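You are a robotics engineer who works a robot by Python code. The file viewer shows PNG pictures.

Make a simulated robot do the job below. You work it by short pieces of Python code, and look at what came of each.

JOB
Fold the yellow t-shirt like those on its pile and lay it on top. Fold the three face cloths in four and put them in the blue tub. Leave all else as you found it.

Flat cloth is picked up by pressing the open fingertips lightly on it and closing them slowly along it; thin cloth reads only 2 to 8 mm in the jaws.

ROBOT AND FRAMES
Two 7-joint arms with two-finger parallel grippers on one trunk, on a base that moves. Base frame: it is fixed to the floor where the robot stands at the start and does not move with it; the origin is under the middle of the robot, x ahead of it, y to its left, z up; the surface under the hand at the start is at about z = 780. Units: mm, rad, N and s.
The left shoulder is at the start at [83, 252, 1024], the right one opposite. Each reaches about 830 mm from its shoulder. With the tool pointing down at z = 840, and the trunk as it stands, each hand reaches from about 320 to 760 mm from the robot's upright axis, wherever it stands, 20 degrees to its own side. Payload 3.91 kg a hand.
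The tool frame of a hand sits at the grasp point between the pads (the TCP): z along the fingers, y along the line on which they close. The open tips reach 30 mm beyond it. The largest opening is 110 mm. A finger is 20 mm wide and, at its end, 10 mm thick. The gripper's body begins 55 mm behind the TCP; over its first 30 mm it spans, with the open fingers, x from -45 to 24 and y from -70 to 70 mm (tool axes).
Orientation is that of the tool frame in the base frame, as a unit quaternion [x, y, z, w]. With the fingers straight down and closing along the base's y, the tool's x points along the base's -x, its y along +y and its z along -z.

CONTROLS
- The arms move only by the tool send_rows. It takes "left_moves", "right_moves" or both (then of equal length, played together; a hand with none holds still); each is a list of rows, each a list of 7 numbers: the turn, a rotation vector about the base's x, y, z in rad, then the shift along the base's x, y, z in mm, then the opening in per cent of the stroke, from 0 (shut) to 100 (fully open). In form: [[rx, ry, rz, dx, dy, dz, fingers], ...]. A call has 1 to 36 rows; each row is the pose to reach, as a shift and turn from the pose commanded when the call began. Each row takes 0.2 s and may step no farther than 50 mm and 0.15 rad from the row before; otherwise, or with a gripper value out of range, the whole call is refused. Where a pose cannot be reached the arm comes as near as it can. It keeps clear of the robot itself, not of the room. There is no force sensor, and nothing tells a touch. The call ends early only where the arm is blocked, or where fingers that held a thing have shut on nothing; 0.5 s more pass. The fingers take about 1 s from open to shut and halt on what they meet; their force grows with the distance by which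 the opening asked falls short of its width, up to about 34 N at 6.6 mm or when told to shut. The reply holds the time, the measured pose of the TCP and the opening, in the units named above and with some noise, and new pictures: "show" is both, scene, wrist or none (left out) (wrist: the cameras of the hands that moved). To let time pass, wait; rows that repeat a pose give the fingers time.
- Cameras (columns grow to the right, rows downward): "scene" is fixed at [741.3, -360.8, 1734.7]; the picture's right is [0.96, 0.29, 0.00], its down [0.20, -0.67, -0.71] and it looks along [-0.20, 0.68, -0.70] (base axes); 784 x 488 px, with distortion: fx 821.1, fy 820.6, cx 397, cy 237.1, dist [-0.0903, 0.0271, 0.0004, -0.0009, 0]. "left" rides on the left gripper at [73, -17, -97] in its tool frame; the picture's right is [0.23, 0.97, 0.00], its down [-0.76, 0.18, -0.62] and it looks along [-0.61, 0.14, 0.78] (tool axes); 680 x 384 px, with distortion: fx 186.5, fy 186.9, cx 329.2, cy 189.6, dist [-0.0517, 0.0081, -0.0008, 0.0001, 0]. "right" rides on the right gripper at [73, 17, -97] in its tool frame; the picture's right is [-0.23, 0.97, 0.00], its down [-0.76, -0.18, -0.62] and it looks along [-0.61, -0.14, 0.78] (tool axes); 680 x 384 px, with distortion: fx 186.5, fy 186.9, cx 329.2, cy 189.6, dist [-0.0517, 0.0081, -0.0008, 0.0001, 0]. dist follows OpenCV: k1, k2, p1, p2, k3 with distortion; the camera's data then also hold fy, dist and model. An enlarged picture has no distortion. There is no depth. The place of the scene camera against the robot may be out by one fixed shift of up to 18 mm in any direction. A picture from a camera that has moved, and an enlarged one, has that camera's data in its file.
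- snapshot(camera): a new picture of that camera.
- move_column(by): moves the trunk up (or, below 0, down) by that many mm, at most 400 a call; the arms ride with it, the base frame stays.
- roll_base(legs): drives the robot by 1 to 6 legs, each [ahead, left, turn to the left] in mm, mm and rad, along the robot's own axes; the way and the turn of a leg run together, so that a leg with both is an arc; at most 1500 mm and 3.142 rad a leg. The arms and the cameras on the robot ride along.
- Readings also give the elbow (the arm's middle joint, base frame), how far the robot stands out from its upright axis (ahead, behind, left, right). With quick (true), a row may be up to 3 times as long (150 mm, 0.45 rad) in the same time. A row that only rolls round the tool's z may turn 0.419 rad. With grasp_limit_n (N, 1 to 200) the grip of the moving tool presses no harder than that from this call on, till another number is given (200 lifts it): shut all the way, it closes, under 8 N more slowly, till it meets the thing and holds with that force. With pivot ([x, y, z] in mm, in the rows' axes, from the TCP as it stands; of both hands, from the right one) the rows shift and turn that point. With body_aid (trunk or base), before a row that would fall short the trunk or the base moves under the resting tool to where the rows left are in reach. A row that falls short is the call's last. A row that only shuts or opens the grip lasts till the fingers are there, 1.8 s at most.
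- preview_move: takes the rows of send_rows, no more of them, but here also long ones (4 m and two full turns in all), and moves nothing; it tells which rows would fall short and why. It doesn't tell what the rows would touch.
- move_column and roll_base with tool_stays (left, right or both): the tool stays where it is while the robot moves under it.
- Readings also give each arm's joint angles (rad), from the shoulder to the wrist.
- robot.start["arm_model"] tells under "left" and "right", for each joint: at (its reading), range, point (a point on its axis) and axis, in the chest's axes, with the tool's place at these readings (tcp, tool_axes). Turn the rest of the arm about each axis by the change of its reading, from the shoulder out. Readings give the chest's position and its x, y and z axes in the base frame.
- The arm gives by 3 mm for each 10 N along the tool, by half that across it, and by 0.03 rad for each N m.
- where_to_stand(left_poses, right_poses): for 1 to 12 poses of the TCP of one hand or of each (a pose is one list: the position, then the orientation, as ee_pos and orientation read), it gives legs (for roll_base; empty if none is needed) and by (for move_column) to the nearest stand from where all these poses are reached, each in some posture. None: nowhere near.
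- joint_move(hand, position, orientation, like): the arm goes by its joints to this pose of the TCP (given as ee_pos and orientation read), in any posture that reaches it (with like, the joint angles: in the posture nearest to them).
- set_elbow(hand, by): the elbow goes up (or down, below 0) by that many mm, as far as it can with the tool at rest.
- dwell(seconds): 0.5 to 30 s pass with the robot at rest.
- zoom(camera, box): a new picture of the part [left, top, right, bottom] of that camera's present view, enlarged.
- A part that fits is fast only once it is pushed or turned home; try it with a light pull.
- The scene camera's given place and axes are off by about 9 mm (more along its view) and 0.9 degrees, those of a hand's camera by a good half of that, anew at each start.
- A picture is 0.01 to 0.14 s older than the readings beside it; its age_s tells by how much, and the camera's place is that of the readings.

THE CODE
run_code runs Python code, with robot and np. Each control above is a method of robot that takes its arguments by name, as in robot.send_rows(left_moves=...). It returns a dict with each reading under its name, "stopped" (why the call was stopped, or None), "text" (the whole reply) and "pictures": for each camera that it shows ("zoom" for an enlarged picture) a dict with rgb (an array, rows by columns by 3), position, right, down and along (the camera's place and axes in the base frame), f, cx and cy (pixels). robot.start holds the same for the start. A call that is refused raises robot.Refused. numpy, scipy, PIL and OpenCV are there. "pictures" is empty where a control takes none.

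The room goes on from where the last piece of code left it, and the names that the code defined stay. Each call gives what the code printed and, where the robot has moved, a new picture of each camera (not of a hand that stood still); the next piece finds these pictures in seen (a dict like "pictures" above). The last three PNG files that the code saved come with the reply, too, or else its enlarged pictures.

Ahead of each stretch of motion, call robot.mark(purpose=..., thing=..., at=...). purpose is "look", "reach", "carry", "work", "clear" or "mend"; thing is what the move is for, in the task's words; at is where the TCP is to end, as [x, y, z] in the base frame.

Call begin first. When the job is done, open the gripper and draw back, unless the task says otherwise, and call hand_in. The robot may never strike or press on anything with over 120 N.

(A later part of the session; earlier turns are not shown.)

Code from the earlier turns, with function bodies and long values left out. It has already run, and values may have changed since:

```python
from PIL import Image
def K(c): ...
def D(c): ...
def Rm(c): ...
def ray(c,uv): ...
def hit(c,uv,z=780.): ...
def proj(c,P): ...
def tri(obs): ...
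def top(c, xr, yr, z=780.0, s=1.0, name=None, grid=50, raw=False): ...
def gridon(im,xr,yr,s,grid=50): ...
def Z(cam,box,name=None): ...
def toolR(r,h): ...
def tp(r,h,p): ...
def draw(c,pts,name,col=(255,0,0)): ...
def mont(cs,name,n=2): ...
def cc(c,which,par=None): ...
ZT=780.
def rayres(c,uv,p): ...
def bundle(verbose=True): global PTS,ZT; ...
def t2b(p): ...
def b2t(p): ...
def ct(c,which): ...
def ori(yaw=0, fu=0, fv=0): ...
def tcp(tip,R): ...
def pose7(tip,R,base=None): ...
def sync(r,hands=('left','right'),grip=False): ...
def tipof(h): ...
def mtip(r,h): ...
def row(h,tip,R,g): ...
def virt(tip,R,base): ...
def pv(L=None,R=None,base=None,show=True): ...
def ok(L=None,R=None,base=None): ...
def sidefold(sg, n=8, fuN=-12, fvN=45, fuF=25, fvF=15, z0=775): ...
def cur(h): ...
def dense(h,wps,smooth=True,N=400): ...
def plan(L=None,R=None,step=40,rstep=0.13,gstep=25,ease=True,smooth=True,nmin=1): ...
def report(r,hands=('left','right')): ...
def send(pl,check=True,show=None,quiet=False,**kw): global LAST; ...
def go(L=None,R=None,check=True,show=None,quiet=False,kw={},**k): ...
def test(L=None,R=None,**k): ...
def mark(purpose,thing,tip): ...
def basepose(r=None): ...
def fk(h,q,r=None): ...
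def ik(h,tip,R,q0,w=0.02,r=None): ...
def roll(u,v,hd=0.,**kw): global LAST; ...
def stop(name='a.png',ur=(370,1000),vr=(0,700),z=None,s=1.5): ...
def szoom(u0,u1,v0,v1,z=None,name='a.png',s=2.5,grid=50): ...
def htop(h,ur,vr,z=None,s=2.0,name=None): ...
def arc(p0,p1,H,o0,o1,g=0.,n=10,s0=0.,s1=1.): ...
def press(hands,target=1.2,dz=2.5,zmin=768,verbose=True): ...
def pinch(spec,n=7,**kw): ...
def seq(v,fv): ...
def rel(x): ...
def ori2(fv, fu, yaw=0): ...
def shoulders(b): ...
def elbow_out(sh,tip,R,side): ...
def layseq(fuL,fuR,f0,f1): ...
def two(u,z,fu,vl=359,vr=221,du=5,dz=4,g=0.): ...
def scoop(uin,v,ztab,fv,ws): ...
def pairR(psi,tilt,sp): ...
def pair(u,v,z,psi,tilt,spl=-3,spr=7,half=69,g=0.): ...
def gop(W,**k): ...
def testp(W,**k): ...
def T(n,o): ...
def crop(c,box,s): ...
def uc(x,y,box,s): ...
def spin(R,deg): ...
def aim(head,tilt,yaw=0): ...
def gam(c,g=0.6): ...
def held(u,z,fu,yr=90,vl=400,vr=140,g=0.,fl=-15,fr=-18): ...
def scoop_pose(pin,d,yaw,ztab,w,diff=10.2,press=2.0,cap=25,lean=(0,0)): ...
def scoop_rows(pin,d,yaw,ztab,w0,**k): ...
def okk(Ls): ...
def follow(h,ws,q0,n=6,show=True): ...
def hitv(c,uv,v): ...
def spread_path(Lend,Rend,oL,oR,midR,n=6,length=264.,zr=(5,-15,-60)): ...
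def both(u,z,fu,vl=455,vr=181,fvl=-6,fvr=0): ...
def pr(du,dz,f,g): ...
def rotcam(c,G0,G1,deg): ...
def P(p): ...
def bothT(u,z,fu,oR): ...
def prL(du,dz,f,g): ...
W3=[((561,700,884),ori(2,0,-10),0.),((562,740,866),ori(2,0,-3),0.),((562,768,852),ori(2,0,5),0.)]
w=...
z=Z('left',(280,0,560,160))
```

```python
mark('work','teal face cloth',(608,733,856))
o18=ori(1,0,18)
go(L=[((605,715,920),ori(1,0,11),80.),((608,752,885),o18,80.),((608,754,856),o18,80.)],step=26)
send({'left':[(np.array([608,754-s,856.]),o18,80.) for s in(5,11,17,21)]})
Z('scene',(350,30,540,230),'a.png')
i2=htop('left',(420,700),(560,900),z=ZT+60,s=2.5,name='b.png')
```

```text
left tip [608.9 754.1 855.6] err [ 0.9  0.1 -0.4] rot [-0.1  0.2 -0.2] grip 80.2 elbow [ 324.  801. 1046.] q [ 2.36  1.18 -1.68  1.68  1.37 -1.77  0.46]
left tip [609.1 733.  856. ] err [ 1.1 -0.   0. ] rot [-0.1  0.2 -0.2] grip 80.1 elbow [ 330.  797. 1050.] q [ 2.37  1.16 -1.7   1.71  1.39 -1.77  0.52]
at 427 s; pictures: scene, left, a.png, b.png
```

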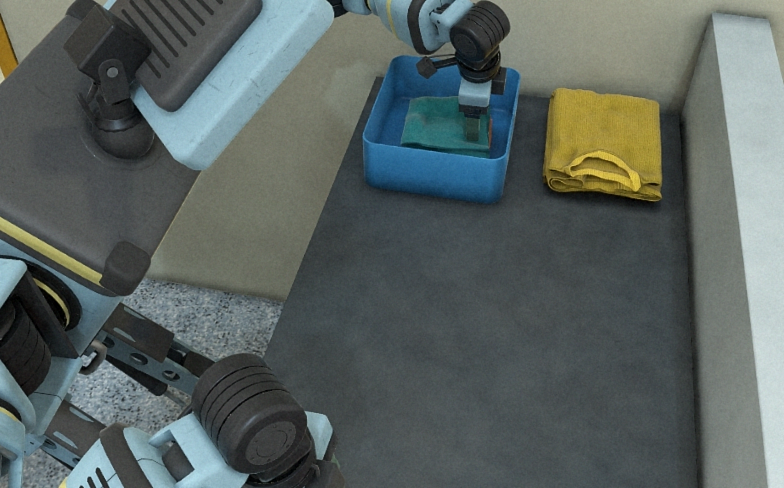

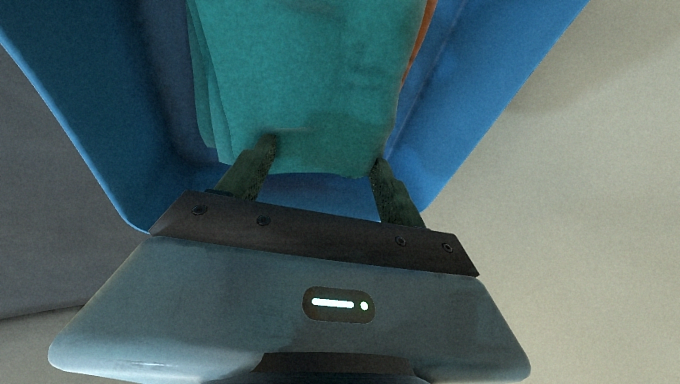

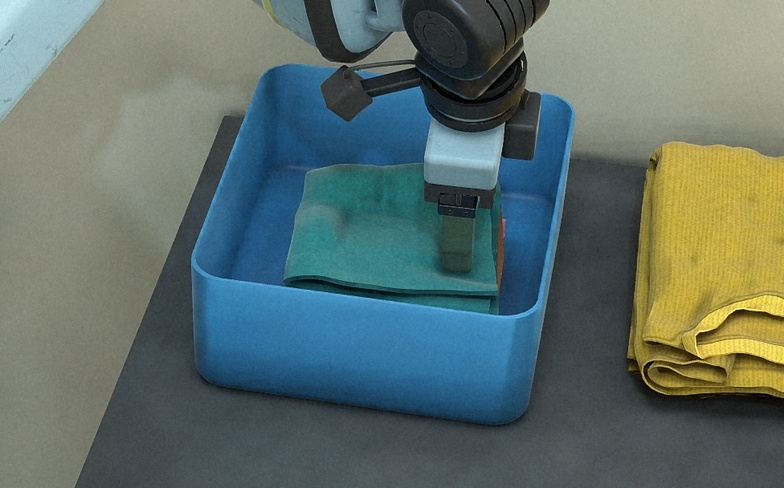

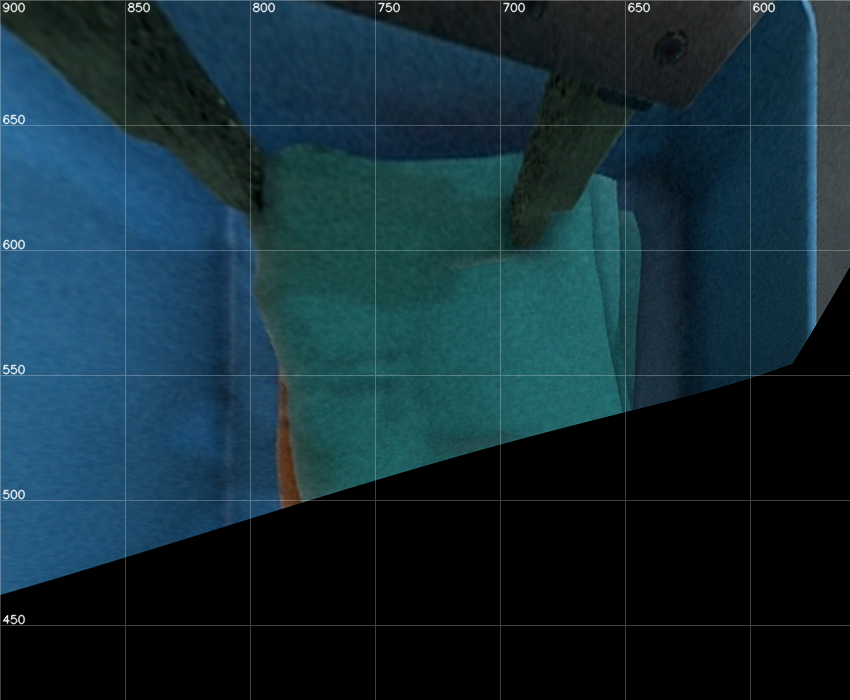

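```python
mark('clear','teal face cloth',(590,440,990))
go(L=[((608,733,900),o18,80.),((602,650,965),ori(0,4,14),80.),((590,440,990),ori(0,8,8),85.)],step=40)
Z('scene',(340,20,700,240),'a.png')
z=Z('left',(380,20,640,220)); Image.fromarray(gam(z,0.65)['rgb']).save('b.png')
stop('c.png',ur=(370,1000),vr=(500,1000),z=838,s=1.6)
```

```text
left tip [591.2 440.  989.6] err [ 1.2 -0.  -0.4] rot [-0.1 -0.1 -0.2] grip 83.2 elbow [ 435.  682. 1132.] q [ 2.57  0.65 -1.5   1.84  1.78 -1.85  1.18]
at 430 s; pictures: scene, left, a.png, b.png, c.png
```

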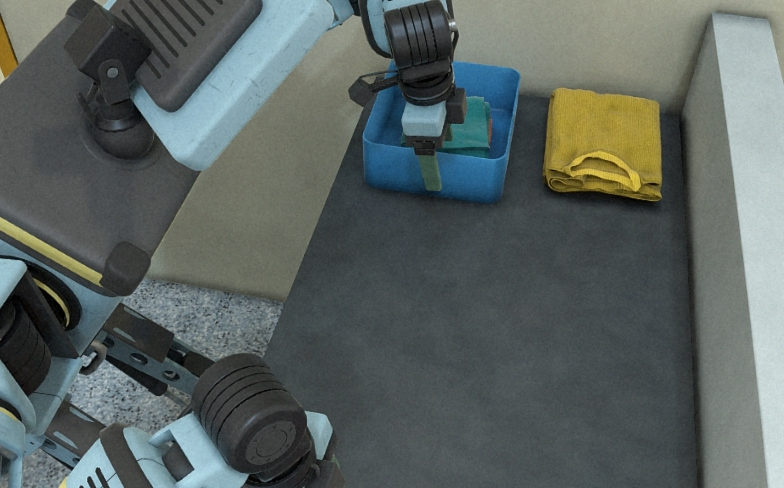

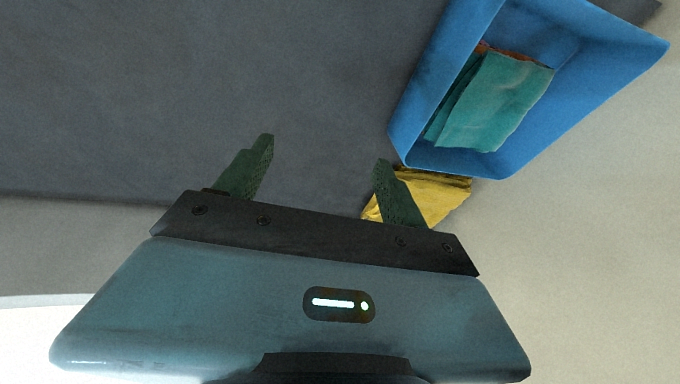

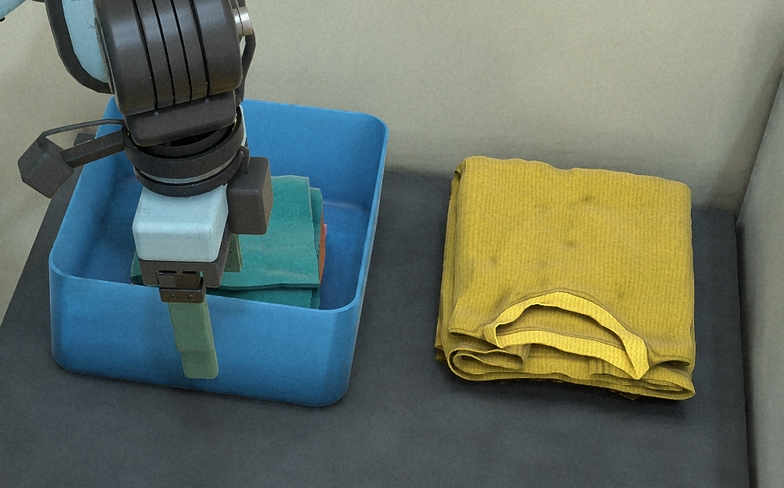

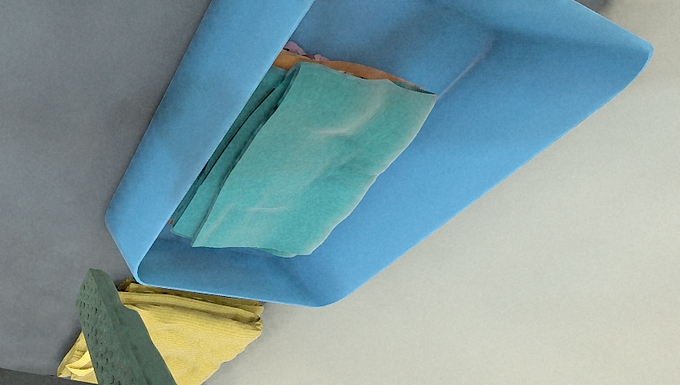

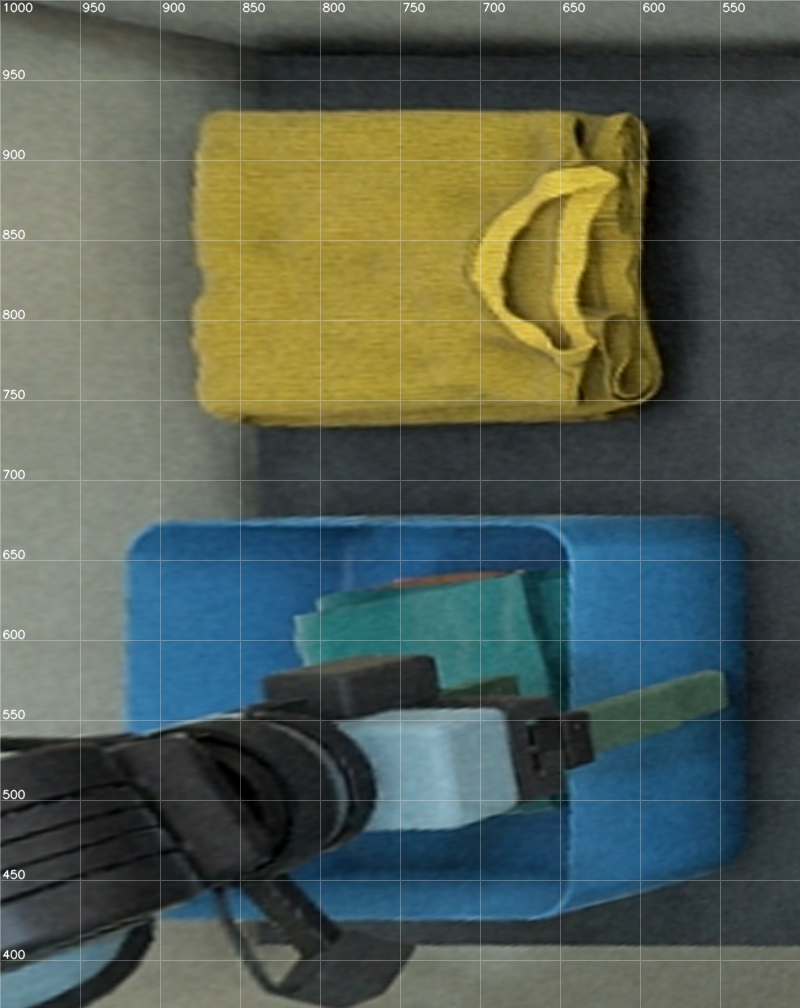

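```python
s0=robot.start['pictures']['scene']['rgb']; s1=robot.snapshot(camera='scene')['pictures']['scene']['rgb']
mont([s0,s1],'a.png',1)
z=Z('left',(465,28,545,78)); Image.fromarray(gam(z,0.6)['rgb']).save('b.png')
z=Z('scene',(455,90,515,165),'c.png')
```

```text
at 430 s; pictures: a.png, b.png, c.png
```

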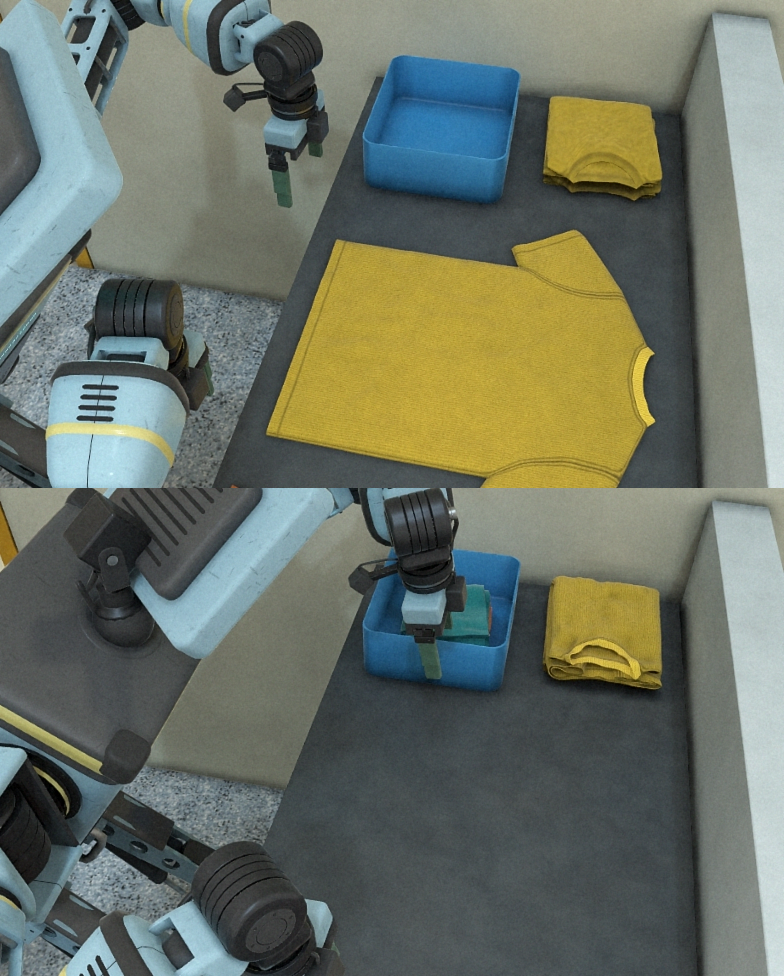

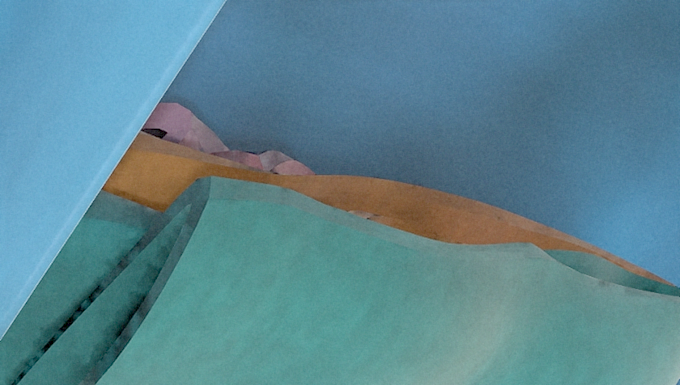

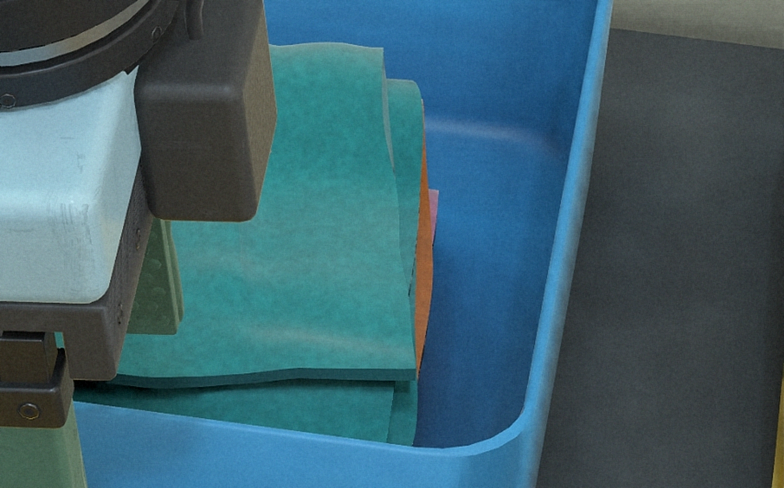

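Request:
hand_in()

```text
Handed in.
```

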